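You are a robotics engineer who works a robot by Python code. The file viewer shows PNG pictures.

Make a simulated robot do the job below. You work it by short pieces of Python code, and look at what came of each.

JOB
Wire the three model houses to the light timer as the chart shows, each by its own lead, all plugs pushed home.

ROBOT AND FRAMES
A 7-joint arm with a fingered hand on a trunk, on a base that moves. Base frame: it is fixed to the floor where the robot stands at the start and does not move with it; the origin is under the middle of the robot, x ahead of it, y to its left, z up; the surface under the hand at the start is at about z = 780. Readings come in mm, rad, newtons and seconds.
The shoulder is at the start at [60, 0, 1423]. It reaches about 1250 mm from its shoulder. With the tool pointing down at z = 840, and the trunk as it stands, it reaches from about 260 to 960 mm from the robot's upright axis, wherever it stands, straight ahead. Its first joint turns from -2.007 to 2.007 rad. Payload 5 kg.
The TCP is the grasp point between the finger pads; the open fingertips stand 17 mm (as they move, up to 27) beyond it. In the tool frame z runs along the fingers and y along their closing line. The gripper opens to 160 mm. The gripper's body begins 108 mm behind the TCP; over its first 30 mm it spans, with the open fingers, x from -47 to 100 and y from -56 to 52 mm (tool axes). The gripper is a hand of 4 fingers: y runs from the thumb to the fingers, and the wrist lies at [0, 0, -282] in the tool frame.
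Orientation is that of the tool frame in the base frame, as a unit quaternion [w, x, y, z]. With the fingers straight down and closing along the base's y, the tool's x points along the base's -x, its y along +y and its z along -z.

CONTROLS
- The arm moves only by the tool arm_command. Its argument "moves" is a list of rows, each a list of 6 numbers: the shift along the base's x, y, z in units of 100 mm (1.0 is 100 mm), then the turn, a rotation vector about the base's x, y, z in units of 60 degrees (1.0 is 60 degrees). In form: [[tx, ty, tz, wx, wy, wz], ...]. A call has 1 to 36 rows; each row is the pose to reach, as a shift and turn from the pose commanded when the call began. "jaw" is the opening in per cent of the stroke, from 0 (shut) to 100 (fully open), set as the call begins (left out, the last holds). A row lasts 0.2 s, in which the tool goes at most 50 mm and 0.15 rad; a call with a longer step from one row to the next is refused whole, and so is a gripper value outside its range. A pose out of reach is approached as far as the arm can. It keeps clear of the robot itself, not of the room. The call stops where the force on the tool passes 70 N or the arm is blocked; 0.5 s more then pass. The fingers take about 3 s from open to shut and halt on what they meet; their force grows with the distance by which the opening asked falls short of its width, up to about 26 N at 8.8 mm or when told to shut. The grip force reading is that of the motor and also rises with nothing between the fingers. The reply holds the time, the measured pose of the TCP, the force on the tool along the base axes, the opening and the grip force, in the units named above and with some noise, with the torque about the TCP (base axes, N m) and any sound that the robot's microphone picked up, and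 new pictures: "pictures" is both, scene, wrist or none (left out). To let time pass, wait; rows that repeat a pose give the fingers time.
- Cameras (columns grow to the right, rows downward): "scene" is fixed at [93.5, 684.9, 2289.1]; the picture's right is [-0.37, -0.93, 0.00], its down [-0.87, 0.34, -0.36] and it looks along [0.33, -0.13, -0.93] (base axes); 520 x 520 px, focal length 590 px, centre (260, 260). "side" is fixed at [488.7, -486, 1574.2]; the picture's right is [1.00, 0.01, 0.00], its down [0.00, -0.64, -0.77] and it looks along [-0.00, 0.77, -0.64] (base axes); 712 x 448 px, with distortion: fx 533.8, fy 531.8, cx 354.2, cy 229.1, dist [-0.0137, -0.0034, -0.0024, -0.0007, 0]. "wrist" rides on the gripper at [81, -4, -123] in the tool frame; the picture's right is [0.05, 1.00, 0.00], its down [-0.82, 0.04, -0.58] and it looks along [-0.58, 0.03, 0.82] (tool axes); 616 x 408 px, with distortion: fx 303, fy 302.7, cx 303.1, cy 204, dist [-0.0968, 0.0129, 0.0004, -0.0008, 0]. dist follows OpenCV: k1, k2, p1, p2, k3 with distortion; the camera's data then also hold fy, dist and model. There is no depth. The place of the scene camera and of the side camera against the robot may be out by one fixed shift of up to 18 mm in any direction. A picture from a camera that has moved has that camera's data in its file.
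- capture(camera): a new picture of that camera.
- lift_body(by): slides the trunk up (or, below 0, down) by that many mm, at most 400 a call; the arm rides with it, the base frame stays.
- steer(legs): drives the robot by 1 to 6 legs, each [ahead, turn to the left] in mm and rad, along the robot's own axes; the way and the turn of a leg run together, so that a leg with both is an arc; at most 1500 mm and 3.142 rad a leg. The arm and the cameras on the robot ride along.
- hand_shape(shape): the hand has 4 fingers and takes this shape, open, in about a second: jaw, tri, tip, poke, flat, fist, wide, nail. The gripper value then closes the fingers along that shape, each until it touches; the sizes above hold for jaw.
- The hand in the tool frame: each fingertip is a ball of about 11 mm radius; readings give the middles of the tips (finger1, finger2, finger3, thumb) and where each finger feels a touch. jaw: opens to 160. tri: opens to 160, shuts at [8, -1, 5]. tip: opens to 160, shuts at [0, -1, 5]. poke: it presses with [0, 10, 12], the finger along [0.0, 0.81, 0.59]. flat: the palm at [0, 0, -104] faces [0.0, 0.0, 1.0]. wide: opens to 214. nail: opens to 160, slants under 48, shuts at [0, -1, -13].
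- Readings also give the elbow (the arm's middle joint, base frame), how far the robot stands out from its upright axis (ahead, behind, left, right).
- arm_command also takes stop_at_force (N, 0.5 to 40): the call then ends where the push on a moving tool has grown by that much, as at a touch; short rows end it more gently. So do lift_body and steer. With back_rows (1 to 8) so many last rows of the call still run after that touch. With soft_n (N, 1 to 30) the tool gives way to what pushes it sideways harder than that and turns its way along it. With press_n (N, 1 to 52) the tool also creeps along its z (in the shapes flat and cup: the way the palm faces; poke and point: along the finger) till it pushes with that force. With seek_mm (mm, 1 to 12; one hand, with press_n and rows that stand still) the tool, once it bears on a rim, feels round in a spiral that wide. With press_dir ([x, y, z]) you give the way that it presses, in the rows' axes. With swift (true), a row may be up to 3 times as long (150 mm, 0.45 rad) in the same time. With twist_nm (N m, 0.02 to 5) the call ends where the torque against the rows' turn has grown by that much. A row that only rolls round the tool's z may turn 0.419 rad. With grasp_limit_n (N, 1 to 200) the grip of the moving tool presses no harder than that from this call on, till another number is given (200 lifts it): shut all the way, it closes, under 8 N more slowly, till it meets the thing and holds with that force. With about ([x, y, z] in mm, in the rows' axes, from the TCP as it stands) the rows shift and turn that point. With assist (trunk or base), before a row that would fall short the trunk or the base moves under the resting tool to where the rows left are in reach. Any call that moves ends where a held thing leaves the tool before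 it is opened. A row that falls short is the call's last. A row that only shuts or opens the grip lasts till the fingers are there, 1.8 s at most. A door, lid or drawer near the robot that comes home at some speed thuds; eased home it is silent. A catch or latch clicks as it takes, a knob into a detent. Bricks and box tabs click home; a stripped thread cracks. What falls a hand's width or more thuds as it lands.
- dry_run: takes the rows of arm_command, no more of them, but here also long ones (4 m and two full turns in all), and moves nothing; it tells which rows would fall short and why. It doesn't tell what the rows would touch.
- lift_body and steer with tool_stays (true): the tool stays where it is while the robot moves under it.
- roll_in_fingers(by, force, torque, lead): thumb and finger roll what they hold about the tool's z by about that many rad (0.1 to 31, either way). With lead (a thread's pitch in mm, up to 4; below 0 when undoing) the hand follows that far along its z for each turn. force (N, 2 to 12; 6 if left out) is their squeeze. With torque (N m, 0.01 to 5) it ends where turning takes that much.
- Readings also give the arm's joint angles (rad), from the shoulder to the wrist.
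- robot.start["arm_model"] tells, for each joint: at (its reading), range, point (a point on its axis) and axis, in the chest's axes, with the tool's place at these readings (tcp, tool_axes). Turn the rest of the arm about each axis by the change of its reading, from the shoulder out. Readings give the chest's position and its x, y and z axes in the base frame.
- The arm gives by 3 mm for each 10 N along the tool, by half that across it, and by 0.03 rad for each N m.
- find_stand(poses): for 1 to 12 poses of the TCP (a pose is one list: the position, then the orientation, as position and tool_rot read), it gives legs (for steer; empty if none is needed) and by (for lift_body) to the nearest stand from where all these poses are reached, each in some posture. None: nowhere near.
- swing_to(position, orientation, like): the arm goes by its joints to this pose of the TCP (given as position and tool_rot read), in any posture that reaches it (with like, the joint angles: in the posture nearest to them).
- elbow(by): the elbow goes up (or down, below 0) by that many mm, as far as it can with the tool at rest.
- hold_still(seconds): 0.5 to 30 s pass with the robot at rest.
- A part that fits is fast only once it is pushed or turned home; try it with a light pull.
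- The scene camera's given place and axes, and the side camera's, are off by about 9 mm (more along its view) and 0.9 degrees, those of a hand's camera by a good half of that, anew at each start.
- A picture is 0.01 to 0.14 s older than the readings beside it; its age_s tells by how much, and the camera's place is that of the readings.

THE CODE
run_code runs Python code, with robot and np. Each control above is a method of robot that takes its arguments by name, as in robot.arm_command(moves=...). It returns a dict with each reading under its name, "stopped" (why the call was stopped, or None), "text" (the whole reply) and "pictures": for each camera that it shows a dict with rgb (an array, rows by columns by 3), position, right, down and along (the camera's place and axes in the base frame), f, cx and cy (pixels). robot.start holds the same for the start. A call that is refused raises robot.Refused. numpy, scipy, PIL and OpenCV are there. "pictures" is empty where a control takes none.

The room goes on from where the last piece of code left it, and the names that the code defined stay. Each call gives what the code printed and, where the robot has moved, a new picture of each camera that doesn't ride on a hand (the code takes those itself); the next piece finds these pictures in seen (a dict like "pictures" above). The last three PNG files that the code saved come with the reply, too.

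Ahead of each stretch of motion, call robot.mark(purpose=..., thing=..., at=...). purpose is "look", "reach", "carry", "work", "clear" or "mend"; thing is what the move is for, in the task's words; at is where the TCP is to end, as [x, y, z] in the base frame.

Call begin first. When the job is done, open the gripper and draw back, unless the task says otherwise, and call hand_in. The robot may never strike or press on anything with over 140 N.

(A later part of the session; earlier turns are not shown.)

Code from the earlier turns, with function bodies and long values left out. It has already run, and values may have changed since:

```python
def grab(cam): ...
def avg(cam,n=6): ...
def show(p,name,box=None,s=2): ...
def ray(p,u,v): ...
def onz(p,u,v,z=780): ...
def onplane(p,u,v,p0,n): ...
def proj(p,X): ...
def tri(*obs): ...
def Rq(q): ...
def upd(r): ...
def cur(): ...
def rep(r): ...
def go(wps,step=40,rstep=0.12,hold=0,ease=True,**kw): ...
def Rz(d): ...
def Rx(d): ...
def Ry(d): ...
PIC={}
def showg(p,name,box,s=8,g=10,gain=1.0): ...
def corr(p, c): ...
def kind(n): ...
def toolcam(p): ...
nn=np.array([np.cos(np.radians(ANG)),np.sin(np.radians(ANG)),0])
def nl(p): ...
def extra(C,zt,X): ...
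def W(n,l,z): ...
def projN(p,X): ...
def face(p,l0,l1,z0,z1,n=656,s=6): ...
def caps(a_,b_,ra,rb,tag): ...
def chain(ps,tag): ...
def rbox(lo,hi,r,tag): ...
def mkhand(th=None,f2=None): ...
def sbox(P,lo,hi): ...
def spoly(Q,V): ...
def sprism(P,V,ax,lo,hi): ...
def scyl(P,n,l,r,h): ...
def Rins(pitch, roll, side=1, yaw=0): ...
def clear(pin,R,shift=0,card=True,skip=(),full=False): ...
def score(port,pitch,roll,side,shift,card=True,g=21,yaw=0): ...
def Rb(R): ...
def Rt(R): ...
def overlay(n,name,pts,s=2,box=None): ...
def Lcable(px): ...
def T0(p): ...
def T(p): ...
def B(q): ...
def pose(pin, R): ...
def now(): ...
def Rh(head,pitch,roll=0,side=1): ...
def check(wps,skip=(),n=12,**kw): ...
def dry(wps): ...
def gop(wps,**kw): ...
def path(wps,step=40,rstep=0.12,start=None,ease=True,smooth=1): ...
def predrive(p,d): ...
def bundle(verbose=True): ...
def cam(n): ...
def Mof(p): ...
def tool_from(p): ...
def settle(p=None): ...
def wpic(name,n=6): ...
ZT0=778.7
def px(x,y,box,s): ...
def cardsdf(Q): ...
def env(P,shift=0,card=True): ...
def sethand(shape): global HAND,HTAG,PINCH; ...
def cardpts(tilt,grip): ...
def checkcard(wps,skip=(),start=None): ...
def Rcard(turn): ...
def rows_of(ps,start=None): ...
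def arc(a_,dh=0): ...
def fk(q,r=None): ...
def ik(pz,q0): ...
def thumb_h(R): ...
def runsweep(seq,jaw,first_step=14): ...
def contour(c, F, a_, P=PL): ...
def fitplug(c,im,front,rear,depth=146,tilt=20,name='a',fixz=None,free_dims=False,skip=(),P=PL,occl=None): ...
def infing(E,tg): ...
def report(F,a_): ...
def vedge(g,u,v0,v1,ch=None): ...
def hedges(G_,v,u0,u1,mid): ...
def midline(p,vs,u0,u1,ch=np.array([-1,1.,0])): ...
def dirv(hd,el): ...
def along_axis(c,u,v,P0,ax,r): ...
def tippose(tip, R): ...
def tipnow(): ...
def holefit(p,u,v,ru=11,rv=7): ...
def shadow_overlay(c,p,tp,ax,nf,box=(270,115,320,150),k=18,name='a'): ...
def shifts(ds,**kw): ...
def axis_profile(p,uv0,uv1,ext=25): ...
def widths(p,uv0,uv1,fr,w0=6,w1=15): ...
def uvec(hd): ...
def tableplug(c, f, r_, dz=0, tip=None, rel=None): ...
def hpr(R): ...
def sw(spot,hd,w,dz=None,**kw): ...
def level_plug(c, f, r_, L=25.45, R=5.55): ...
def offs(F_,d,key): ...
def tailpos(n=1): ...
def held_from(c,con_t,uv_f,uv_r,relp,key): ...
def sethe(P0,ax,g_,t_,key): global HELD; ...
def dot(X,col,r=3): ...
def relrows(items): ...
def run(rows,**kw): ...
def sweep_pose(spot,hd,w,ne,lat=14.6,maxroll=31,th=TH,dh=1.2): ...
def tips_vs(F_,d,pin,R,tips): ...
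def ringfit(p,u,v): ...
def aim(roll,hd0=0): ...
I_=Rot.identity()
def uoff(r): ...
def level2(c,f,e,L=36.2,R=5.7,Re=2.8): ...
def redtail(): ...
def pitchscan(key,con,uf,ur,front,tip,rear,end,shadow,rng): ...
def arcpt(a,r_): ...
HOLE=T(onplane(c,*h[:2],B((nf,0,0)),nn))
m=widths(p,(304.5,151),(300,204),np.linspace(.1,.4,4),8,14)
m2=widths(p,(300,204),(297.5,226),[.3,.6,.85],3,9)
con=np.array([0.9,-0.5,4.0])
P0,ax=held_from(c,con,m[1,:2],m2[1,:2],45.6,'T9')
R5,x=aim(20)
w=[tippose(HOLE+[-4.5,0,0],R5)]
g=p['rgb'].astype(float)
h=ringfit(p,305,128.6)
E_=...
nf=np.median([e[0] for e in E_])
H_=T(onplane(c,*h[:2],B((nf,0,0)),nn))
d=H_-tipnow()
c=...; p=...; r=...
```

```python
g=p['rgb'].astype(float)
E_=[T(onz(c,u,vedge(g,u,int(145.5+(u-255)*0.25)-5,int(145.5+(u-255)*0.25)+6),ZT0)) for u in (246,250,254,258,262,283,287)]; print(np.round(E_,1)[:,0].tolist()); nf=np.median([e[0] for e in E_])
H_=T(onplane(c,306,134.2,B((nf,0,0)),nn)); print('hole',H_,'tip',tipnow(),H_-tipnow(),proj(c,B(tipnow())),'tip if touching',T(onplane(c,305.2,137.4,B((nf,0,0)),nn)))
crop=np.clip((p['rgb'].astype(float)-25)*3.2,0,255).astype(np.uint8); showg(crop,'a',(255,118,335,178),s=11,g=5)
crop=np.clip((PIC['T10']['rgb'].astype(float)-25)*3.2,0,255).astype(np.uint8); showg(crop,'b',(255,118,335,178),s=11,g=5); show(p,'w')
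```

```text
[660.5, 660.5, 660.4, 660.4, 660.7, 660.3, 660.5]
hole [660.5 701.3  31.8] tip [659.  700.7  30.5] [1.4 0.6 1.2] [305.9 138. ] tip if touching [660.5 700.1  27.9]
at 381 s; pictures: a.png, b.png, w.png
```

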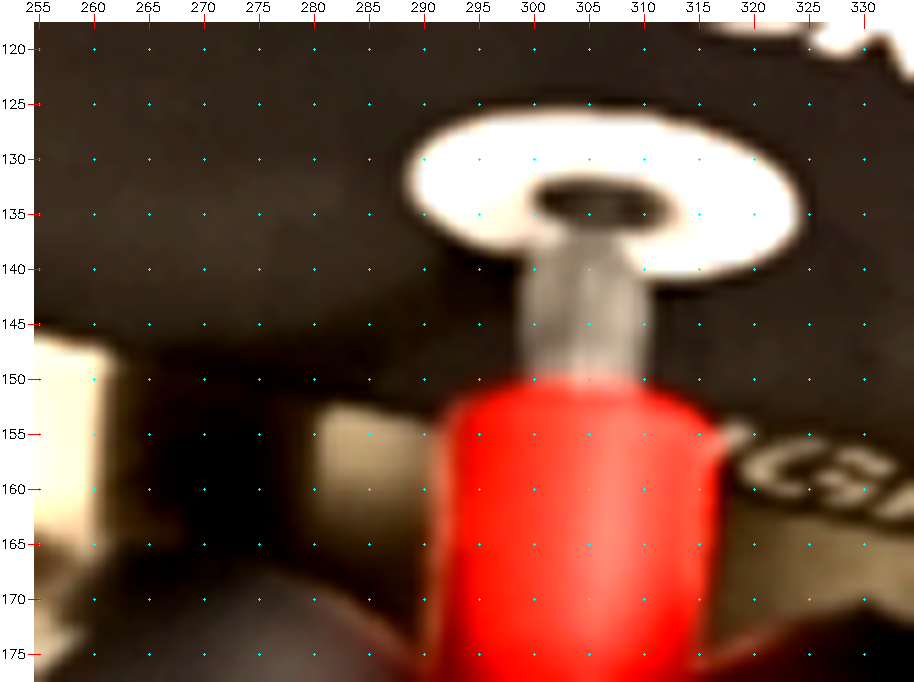

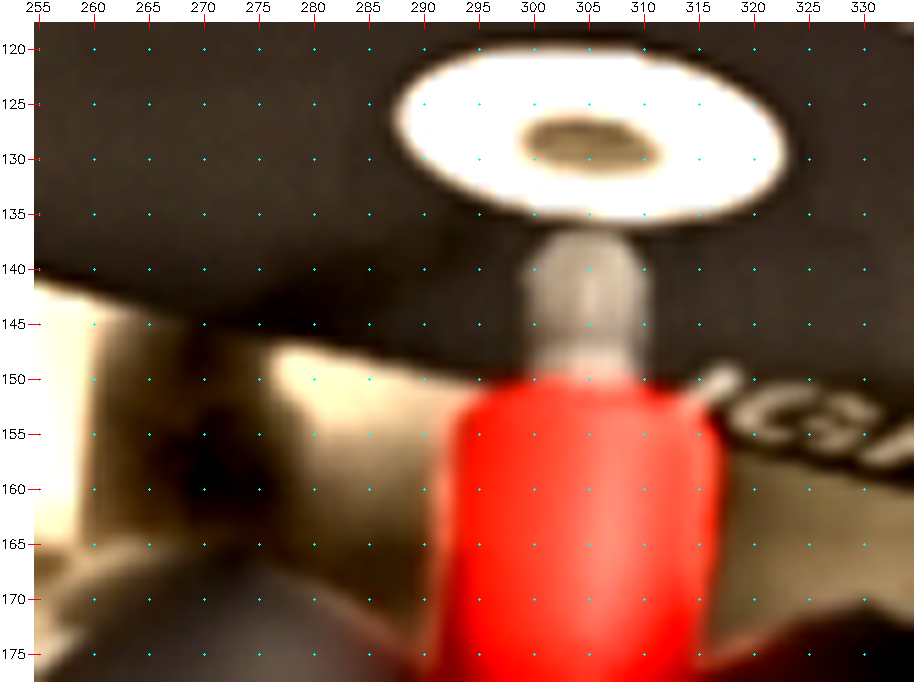

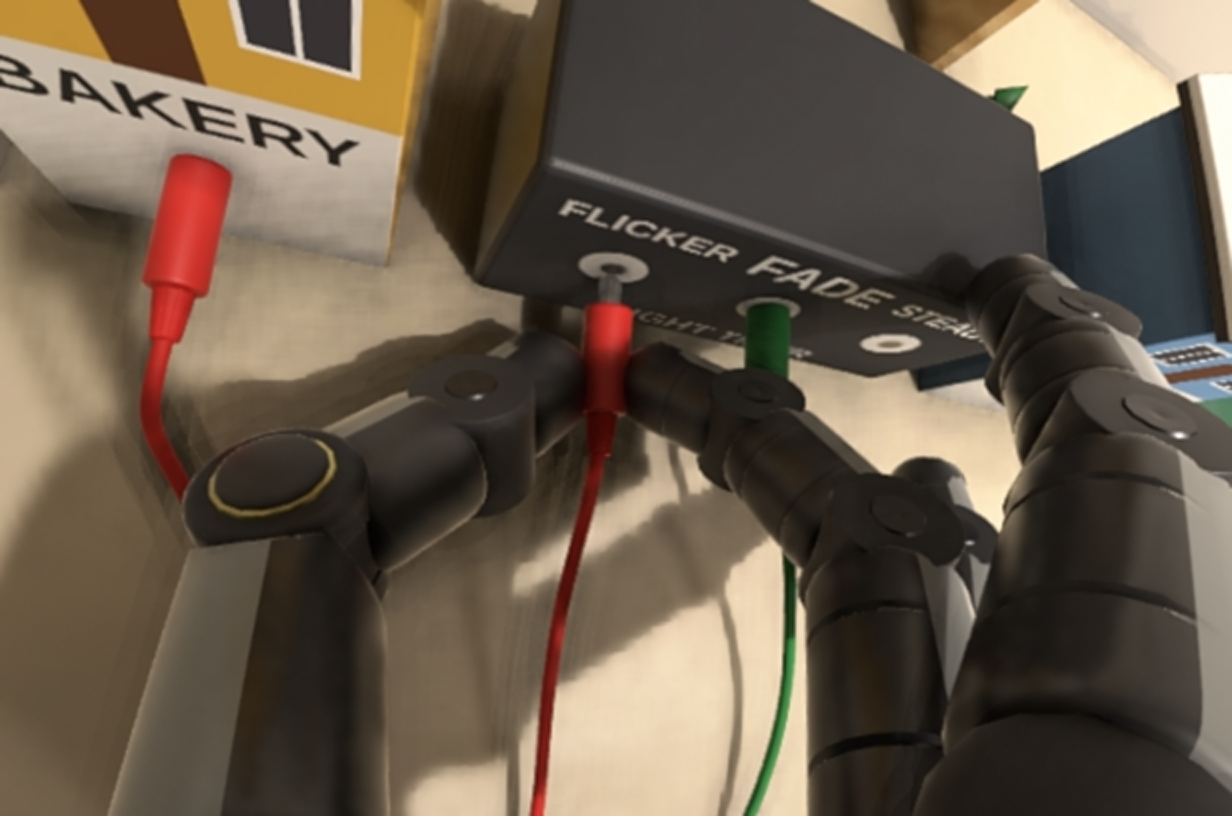

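```python
t0_=tipnow(); dl,dh=0.5,1.9
r=run(relrows([((-0.3,dl,dh),I_),((0,dl,dh),I_)]+[((x,dl,dh),I_) for x in np.arange(1,7.2,1.0)]),stop_at_force=3.5)
p=wpic('T12',8); c=cam('T12'); print(tipnow()-t0_); showg(p,'a',(278,122,328,172),s=16,g=5,gain=1.3)
```

```text
t 382.9 pos [537.1, 778.3, 815.0] F [0.2, -0.9, 1.2] T [0.01, -0.01, -0.06] open 9.3 ff 24.1 stop stopped in row 8: the force on the tool changed by as much as was asked; the commanded pose now lies on the row's line, as far along as the tool got
  F(n,l,h) [ 0.1 -0.9  1.2] [None, [0.5, 6.1, 3.6], None, [-0.6, -6.9, 2.8]] [30.1, 95.2, 4.1] {}
[2.8 0.  2.8]
at 383 s; pictures: scene, side, a.png
```

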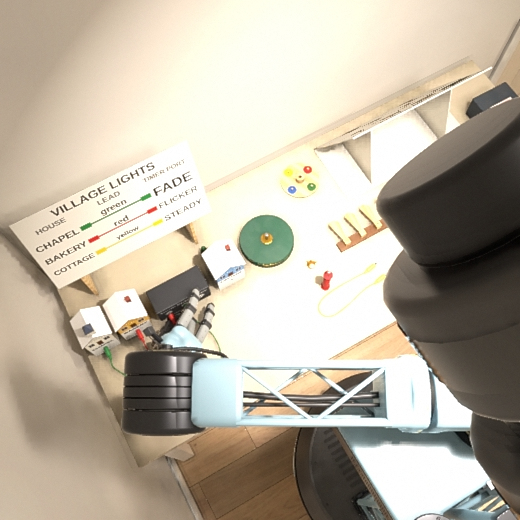

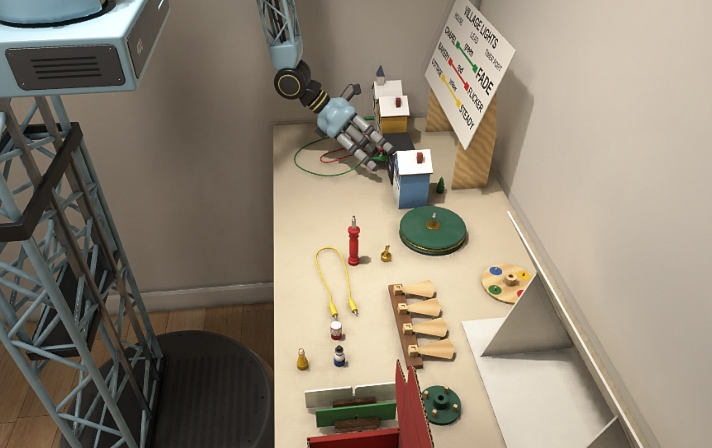

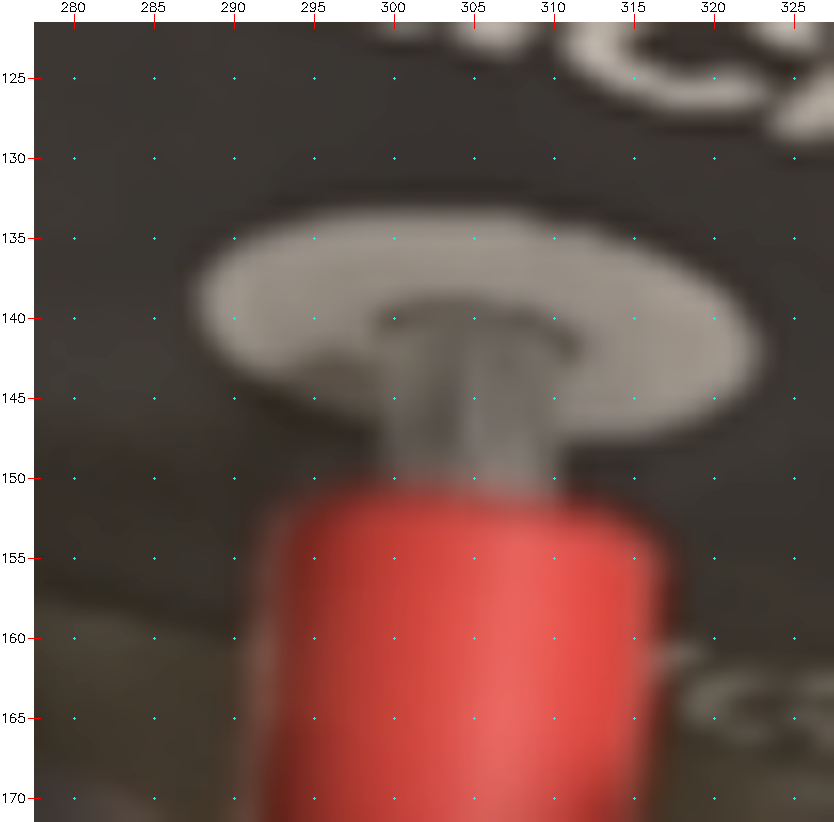

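```python
def pushhome(roll,name,thing,stop=19.5,far=22.5):
    upv=np.array([0,np.sin(np.radians(roll)),np.cos(np.radians(roll))]); t0=now()[0]
    r=run(relrows([(np.array([x,0,0])+0.04*x*upv,I_) for x in np.arange(1.6,far,1.6)]),stop_at_force=stop); print(uoff(r) if r.get('touch') else None)
    p=wpic(name+'a',6); print(now()[0]-t0); showg(p,'a',(265,115,345,235),s=8,g=10,gain=1.3)
    if r.get('heard')=='snap':
        robot.mark(purpose="work",thing="light pull on the "+thing,at=[float(x) for x in cur()[0]-1*nn])
        r=run(relrows([((-x_,0,0),I_) for x_ in (1.2,2.4,3.3,4,4,4,4)]),stop_at_force=9.5)
        p=wpic(name+'b',6); showg(p,'b',(265,115,345,235),s=8,g=10,gain=1.3)
    return r
r=pushhome(20,'T13','red plug in the FLICKER port')
```

```text
t 386.0 pos [545.3, 778.5, 814.7] F [-2.9, -0.5, 0.0] T [-0.01, -0.02, 0.02] open 10.2 ff 23.9 stop stopped in row 13: the force on the tool changed by as much as was asked; the commanded pose now lies on the row's line, as far along as the tool got
  F(n,l,h) [-2.9 -0.1  0. ] [None, [2.1, 5.6, 3.4], None, [2.1, -6.1, 1.0]] [30.1, 95.2, 4.1] {'heard': 'snap'}
2.3
[8.7 0.9 0.7]
t 387.5 pos [545.4, 777.8, 813.7] F [5.5, -0.3, 0.4] T [-0.01, -0.02, -0.06] open 9.2 ff 23.9 stop None
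  F(n,l,h) [ 4.8 -0.6  0.8] [None, [2.5, 5.8, 3.6], None, [1.2, -6.0, 0.3]] [29.8, 93.5, 4.6] {}
at 388 s; pictures: scene, side, a.png, b.png
```

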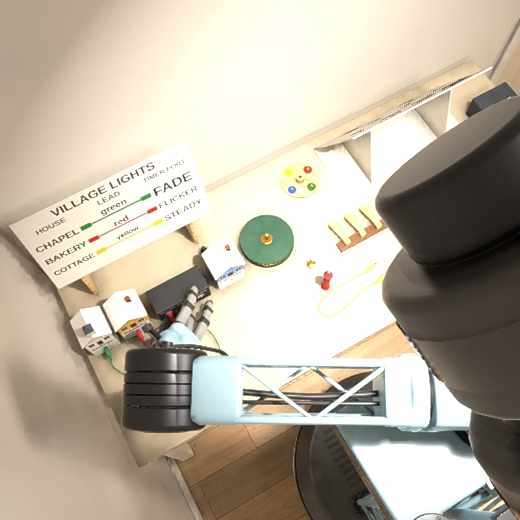

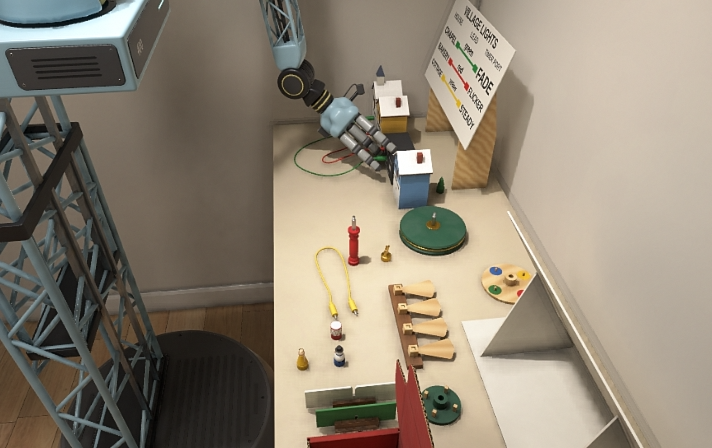

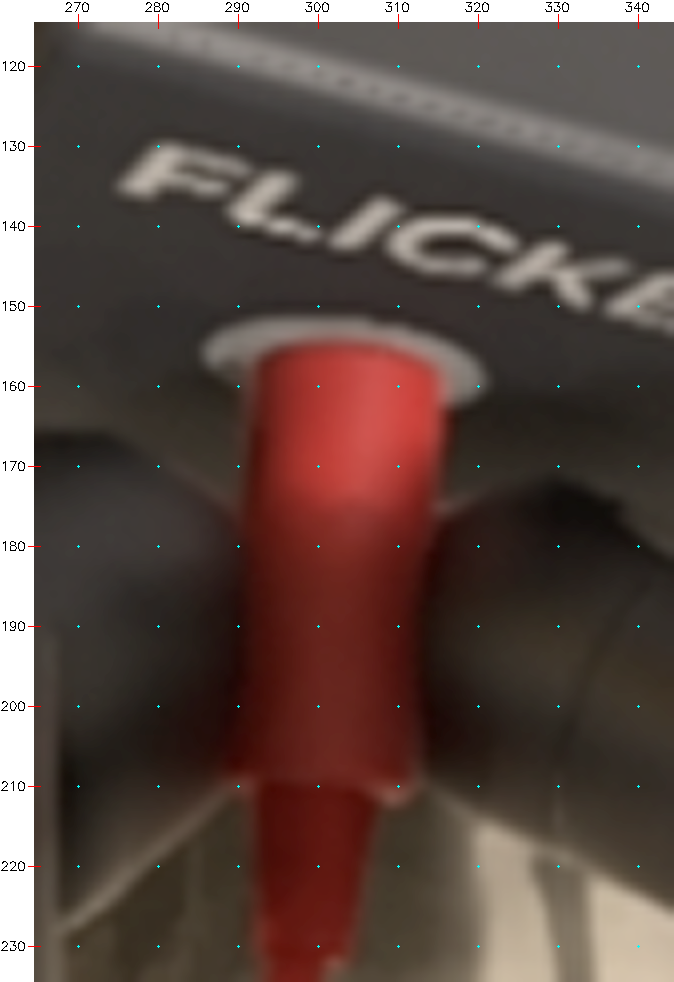

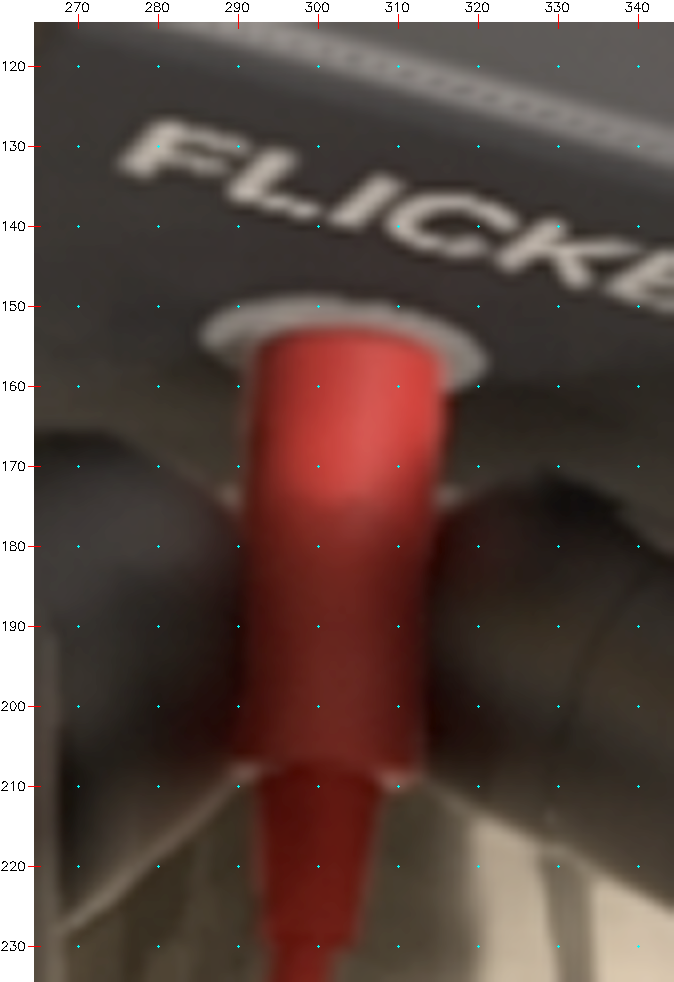

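```python
PIC['D11']=avg('side',6); a,b=[T(onz(cam('D11'),*uv,ZT0+5.7)) for uv in[(331.3,305),(334.5,314.3)]]; print(a,b); sp=a+(b-a)*0.45; showg(PIC['D11'],'a',(305,235,375,335),s=9,g=10)
pin,R=now()
wR=[(pin+[-26,10,36],Rh(0,45,18)),((505,570,150),Rh(322,36,6)),((440,330,165),Rh(283,18,0)),((sp[0]-4,sp[1]+14,90),Rh(278,13,0)),((sp[0],sp[1],48),Rh(278,13,0))]
ck=check(wR[1:],start=pose(*wR[0])); t_=dry(wR+[((sp[0],sp[1],16),Rh(278,13,0)),((370,195,16),Rh(290,13,0)),((360,198,6),Rh(258,53,-31))]); print(ck,t_)
if ck[0][0]>15 and 'every row' in t_:
    robot.mark(purpose='clear',thing='red plug in the FLICKER port',at=[float(v) for v in pose(*wR[0])[0]])
    ps=[pose(pin+[1.8,0,0.3],R)]*2+path([pose(pin+[-5,4,11],R),pose(*wR[0])],step=14,start=cur(),ease=False)
    r=run(rows_of(ps),jaw=12,stop_at_force=12)
    if not r['stopped']:
        robot.mark(purpose='reach',thing='yellow lead, first plug',at=[float(v) for v in pose((sp[0],sp[1],16),Rh(278,13,0))[0]])
        r=gop(wR[1:],step=38,hold=1); print(r['joint angles'])
        p=wpic('Y1',6); print(now()[0]); show(p,'w',s=2); showg(p,'a',(225,105,365,255),7)
```

```text
[471.7 181.5   5.7] [475.7 156.8   5.7]
((35.2, 'table', 'thumb'), [474.0, 170.0, 48.0]) every row is in reach
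fingertips at the last pose, as now bent (base frame): [[235.0, 233.0, 757.0], [317.0, 244.0, 778.0], [262.0, 267.0, 716.0], [341.0, 244.0, 794.0]]
t 390.3 pos [516.0, 786.2, 849.7] F [-0.4, 0.5, 0.3] T [0.0, -0.01, 0.03] open 19.5 ff 0.1 stop None
  F(n,l,h) [-0.3  0.5  0.3] None [30.8, 124.1, -12.9] {}
t 395.0 pos [443.7, 229.1, 835.4] F [-0.3, -0.4, -0.2] T [-0.02, -0.02, 0.0] open 19.6 ff 0.1 stop None
  pinch [470.3 169.8  51.6]
[0.286, 1.22, 0.054, 2.267, -2.58, 0.503, -0.906]
[468.9 170.3  50.5]
at 395 s; pictures: scene, side, w.png, a.png
```

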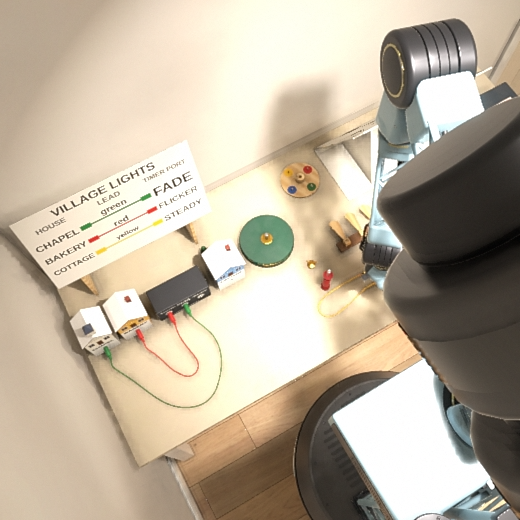

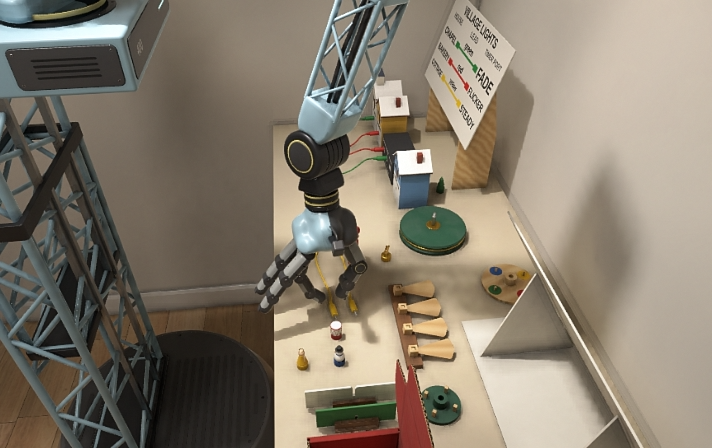

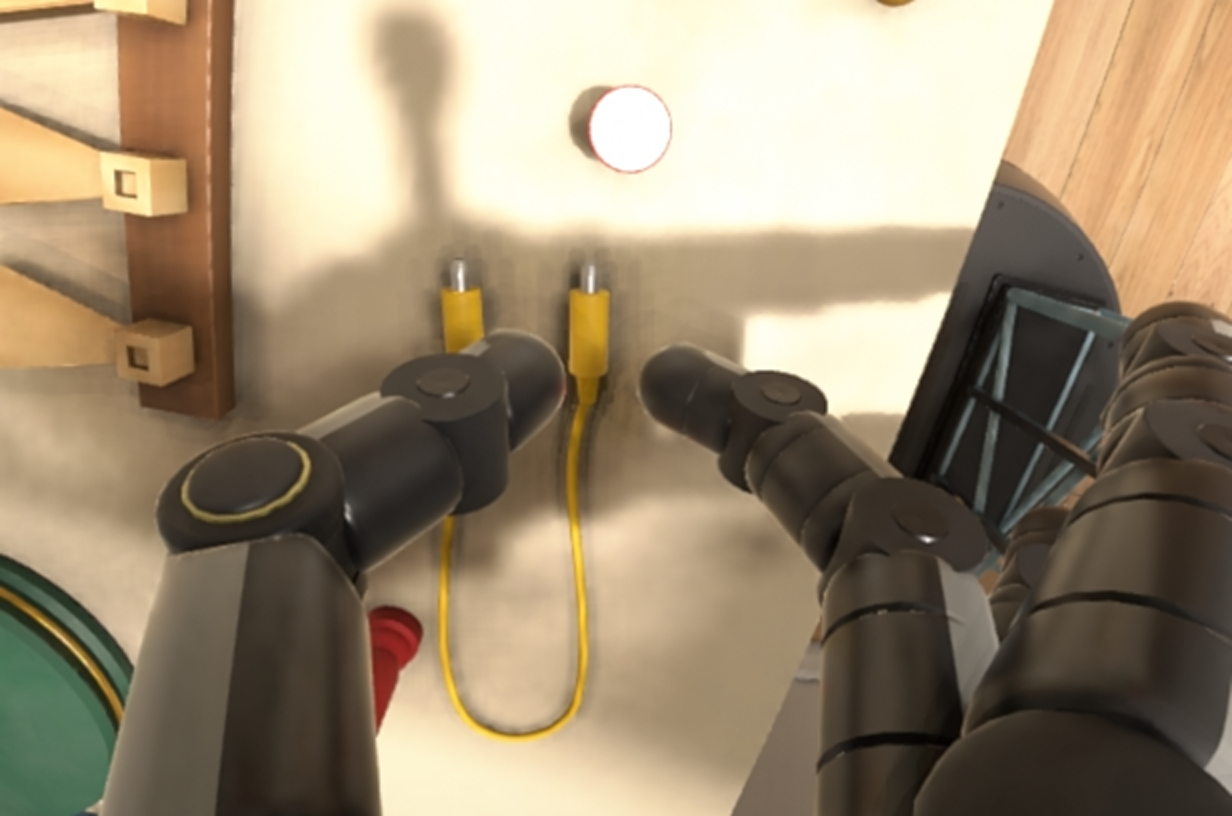

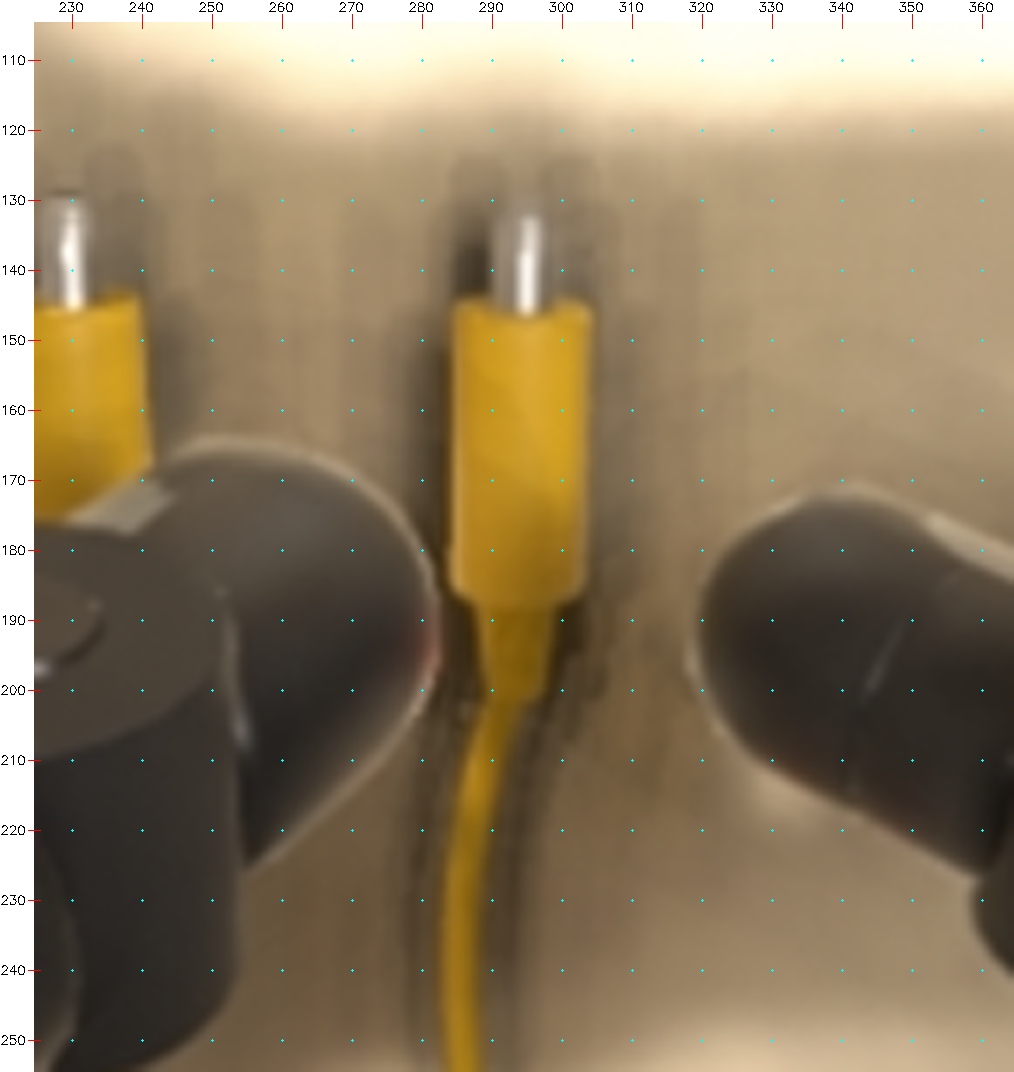

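```python
import inspect
ps_=avg('side',4); show(ps_,'a.png') if True else None
pc_=avg('scene',4); show(pc_,'b.png')
p=wpic('Y1b'); show(p,'c.png')
print(now(),hpr(now()[1]))
```

```text
(array([468.9, 170.3,  50.5]), Rotation.from_matrix(array([[ 0.1, -1. ,  0. ],
                            [-1. , -0.1, -0.2],
                            [ 0.2, -0. , -1. ]]))) [277.8  13.   -0.2]
at 395 s; pictures: a.png.png, b.png.png, c.png.png
```

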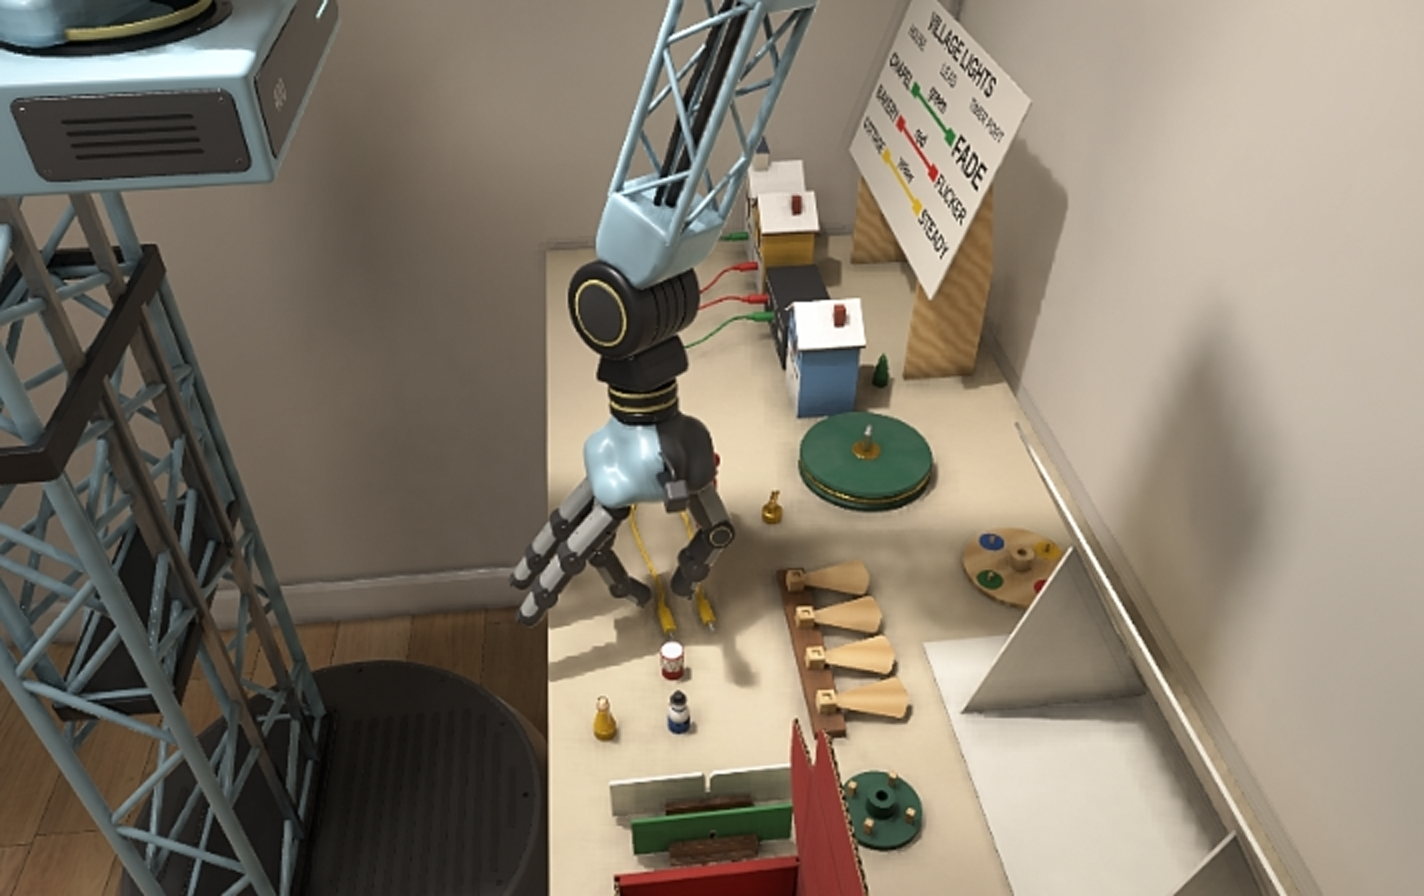

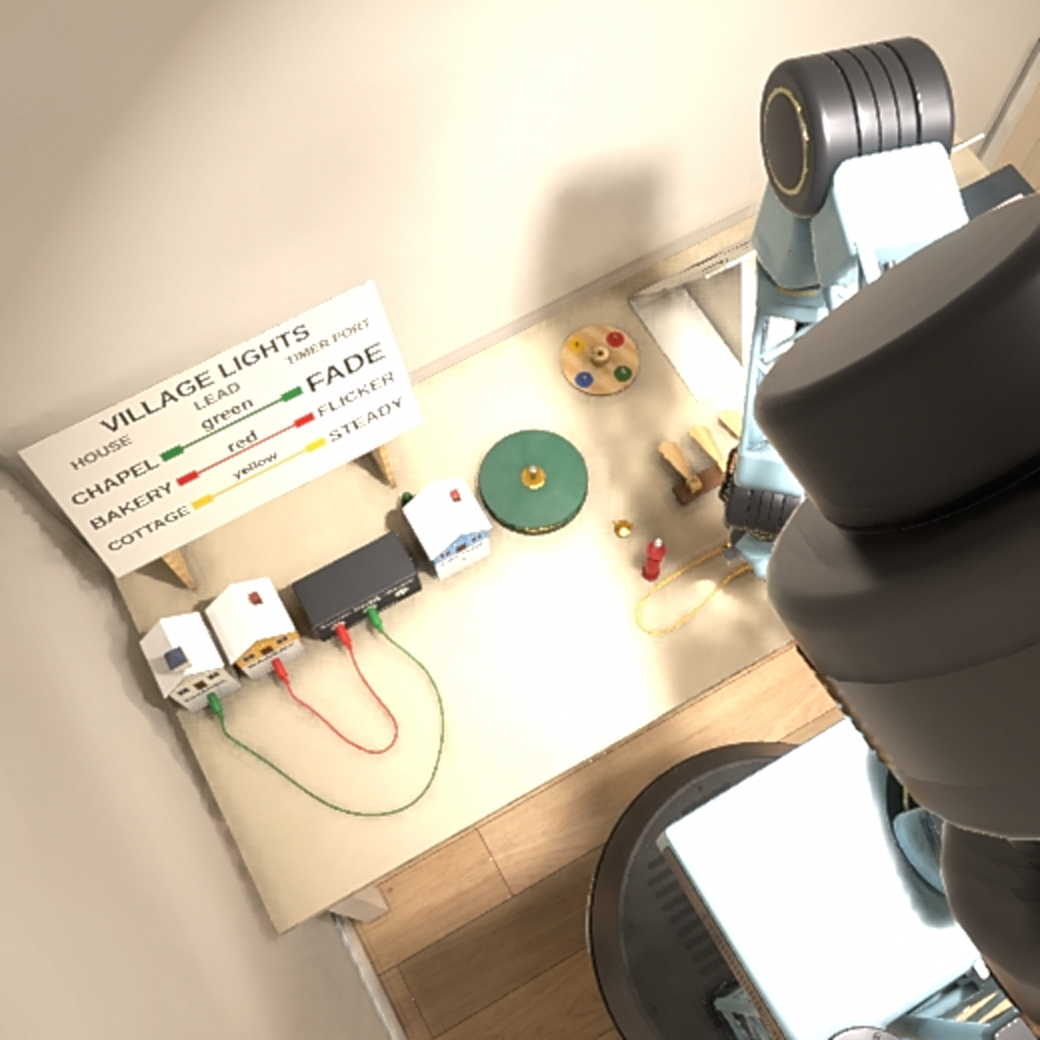

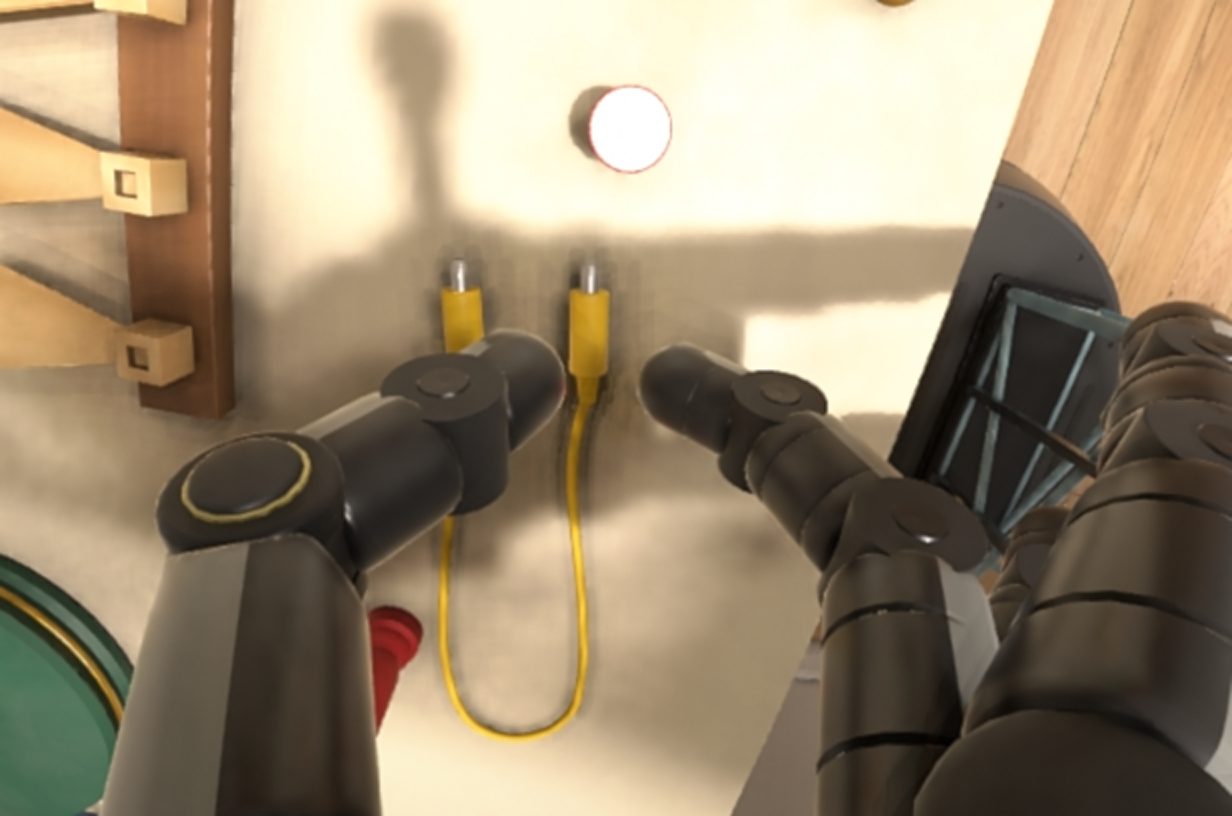

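```python
import linecache,re
ks=sorted([k for k in linecache.cache if re.match(r'.*code\d+',k)],key=lambda k:int(re.findall(r'\d+',k)[-1]))
print(ks[-3:],len(ks))
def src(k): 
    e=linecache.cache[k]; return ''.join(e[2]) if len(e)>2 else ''
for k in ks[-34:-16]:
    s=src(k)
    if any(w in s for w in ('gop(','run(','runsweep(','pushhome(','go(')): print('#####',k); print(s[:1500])
```

```text
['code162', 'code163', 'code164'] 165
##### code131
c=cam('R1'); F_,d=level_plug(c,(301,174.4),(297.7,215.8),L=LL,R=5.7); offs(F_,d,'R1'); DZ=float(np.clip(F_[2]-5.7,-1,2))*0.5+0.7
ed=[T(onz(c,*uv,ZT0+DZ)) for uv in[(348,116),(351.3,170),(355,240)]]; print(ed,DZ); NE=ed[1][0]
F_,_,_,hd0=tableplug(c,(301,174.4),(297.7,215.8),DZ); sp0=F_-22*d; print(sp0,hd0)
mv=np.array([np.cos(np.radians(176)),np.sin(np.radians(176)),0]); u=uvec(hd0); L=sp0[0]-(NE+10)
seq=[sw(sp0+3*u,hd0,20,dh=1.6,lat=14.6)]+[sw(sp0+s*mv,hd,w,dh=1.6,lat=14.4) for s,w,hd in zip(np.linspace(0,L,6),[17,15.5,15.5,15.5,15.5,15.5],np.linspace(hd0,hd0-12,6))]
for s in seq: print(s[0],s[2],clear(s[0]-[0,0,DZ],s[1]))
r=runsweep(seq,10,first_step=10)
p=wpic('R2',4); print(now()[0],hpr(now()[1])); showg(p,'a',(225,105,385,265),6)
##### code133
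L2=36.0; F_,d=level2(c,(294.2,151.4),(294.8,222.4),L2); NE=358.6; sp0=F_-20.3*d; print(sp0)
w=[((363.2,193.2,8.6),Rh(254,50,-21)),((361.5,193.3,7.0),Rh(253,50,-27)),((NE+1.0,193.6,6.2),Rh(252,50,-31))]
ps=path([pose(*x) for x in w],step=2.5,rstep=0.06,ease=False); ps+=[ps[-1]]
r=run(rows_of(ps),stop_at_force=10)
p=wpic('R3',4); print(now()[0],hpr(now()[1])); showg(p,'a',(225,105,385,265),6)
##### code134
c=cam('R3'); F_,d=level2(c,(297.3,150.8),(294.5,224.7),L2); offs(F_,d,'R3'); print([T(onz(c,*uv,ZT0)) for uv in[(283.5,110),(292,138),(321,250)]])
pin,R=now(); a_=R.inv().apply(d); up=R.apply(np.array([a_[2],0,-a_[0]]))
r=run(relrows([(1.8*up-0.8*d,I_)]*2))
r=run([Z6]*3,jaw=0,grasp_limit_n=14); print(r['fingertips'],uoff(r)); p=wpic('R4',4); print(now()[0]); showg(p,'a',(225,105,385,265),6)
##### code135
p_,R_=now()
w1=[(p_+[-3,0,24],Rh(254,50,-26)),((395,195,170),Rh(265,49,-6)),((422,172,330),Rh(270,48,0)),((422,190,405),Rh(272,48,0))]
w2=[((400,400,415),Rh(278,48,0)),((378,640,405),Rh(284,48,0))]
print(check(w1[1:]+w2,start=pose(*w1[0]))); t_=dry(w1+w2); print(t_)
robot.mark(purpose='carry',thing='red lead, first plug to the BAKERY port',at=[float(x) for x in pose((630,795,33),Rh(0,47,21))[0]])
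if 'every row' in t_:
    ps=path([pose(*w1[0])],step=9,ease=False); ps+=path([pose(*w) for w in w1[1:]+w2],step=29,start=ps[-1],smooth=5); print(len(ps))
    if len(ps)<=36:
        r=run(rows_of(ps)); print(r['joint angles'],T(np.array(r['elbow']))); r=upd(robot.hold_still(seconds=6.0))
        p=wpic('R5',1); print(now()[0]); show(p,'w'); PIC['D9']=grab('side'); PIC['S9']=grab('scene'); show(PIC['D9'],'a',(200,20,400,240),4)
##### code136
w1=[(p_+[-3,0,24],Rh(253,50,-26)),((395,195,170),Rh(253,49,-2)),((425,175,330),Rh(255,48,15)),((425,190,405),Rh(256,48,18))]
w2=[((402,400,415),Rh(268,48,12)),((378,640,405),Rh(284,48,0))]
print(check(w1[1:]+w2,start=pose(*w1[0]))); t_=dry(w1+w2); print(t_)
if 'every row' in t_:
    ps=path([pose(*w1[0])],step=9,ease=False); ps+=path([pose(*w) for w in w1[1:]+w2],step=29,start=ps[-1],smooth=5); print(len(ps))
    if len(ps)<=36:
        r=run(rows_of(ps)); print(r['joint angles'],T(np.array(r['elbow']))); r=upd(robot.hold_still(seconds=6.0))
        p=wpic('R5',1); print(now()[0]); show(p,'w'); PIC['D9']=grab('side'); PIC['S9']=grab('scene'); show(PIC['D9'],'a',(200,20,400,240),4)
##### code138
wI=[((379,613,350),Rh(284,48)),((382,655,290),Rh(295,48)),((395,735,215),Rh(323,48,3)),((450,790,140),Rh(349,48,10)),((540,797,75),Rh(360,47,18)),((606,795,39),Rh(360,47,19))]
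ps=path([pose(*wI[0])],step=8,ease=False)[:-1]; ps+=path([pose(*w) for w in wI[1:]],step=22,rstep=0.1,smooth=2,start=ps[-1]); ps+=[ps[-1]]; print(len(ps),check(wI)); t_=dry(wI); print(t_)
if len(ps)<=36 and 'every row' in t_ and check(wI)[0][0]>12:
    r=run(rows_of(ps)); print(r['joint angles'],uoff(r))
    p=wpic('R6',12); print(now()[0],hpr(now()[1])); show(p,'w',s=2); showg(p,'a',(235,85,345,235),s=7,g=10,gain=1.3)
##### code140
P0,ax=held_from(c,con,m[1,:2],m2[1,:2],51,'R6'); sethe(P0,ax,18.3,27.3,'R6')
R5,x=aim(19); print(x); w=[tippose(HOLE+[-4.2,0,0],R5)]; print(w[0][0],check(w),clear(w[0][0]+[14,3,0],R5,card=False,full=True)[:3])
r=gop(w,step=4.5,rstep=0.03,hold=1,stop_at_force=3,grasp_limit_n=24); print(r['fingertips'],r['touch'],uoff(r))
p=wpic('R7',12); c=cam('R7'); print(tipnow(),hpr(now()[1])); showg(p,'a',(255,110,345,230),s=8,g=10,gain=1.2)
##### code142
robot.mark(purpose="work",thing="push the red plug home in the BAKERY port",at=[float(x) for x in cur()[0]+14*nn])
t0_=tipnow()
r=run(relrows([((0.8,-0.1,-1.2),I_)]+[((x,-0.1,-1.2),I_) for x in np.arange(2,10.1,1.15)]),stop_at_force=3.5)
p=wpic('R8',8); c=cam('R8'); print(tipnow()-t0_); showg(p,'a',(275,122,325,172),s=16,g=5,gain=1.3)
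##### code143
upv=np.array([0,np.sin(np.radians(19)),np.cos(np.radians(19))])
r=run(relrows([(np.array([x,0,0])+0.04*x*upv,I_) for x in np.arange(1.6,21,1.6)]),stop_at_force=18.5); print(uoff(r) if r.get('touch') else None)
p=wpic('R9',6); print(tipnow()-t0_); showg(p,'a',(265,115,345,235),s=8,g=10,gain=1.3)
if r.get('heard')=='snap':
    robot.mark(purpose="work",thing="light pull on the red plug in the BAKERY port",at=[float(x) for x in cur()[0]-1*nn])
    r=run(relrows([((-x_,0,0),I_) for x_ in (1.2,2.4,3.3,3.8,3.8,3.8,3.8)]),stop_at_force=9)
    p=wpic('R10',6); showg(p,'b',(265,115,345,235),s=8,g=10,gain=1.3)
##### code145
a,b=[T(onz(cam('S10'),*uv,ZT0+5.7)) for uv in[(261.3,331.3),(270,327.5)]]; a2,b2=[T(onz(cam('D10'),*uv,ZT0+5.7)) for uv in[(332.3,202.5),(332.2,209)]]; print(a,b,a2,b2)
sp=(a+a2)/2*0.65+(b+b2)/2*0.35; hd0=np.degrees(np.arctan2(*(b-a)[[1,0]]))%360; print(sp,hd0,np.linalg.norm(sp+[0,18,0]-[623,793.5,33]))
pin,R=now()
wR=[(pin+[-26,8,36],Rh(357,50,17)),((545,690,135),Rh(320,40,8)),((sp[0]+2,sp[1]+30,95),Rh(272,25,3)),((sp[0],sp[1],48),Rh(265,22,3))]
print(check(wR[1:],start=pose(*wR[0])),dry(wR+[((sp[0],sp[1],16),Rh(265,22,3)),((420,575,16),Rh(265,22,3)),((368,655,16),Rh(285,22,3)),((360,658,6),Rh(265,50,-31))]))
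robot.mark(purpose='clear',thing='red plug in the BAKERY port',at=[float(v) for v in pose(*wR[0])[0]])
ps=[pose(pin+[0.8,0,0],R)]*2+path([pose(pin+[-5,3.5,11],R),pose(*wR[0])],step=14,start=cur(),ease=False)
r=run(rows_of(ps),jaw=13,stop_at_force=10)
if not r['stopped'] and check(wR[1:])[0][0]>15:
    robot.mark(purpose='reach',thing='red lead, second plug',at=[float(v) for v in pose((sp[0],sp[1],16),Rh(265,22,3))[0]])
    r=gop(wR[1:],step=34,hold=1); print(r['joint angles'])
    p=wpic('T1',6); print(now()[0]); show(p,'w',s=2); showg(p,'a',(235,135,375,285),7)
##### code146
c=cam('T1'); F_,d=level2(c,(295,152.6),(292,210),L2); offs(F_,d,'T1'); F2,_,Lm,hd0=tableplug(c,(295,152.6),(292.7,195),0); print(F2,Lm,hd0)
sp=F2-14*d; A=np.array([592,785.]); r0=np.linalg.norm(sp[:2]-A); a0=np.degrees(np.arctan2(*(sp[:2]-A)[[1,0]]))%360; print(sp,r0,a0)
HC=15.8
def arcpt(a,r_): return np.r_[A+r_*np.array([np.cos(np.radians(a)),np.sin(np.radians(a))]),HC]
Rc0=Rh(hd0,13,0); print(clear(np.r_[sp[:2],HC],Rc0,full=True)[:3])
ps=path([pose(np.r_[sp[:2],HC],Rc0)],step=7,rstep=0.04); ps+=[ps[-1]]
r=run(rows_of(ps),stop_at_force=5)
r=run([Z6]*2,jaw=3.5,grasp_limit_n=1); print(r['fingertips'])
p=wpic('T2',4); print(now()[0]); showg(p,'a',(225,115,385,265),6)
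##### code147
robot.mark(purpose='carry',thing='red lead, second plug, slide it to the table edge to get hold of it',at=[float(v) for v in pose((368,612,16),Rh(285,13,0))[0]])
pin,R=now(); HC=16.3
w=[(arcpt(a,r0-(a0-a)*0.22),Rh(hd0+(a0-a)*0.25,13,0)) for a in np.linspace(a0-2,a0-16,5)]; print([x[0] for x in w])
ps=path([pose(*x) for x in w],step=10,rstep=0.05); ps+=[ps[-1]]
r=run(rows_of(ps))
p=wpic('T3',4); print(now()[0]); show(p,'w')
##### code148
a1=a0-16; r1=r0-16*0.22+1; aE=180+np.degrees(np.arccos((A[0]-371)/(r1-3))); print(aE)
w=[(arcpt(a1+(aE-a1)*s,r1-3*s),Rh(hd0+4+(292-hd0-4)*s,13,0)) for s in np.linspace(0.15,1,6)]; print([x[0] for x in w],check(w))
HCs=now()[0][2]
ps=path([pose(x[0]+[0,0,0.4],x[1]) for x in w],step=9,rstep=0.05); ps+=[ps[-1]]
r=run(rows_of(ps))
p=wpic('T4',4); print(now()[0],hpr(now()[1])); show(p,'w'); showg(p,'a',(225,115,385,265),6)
at 395 s; pictures: none, as the robot has not moved
```

```python
c=cam('Y1'); L2=36.0
F_,d=level2(c,(294.3,146.5),(293,201),L2); offs(F_,d,'Y1'); F2,R2,Lm,hd0=tableplug(c,(294.3,146.5),(293.7,188),0); print(F2,R2,Lm,hd0)
print('y1',tableplug(c,(230.2,146),(232,187),0))
loop=[(291,205),(287,225),(287,255),(290,300),(291,330),(286,355),(272,366),(256,369),(238,362),(225,340),(221.5,300),(224,262)]
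LP=np.array([T(onz(c,*uv,ZT0+2)) for uv in loop]); print(LP.round(0).tolist()); print('len',np.linalg.norm(np.diff(LP,axis=0),axis=1).sum())
print('edge',[T(onz(c,*uv,ZT0)).round(1).tolist() for uv in[(526,2),(500,85),(446,226),(368,404)]])
print('drum',T(onz(c,315,64.5,ZT0+29)),'column foot',T(onz(c,196,316,ZT0+3)))
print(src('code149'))
showg(PIC['Y1'],'a',(205,115,345,235),8)
```

```text
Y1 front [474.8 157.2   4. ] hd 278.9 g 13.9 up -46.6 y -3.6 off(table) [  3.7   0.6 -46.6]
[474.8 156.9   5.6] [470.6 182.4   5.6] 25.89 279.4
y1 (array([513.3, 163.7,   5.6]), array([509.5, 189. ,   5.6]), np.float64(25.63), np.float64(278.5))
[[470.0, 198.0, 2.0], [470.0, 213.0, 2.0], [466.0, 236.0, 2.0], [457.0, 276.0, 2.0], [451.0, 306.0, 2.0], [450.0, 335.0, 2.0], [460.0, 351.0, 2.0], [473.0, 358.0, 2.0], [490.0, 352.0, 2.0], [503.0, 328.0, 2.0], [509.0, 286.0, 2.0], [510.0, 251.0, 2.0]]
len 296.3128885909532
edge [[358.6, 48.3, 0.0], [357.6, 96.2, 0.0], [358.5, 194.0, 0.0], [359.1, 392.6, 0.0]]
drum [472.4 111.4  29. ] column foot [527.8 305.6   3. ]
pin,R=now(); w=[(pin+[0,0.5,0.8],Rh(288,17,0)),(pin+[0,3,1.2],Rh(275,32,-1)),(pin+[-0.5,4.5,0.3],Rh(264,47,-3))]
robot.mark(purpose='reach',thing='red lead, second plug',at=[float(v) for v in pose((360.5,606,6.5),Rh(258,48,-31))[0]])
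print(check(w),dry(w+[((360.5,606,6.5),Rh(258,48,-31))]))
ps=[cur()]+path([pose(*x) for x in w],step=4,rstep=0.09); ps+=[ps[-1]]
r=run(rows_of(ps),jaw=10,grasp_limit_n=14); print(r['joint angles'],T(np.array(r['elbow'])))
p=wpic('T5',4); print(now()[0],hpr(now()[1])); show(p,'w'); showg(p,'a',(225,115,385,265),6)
at 395 s; pictures: a.png
```

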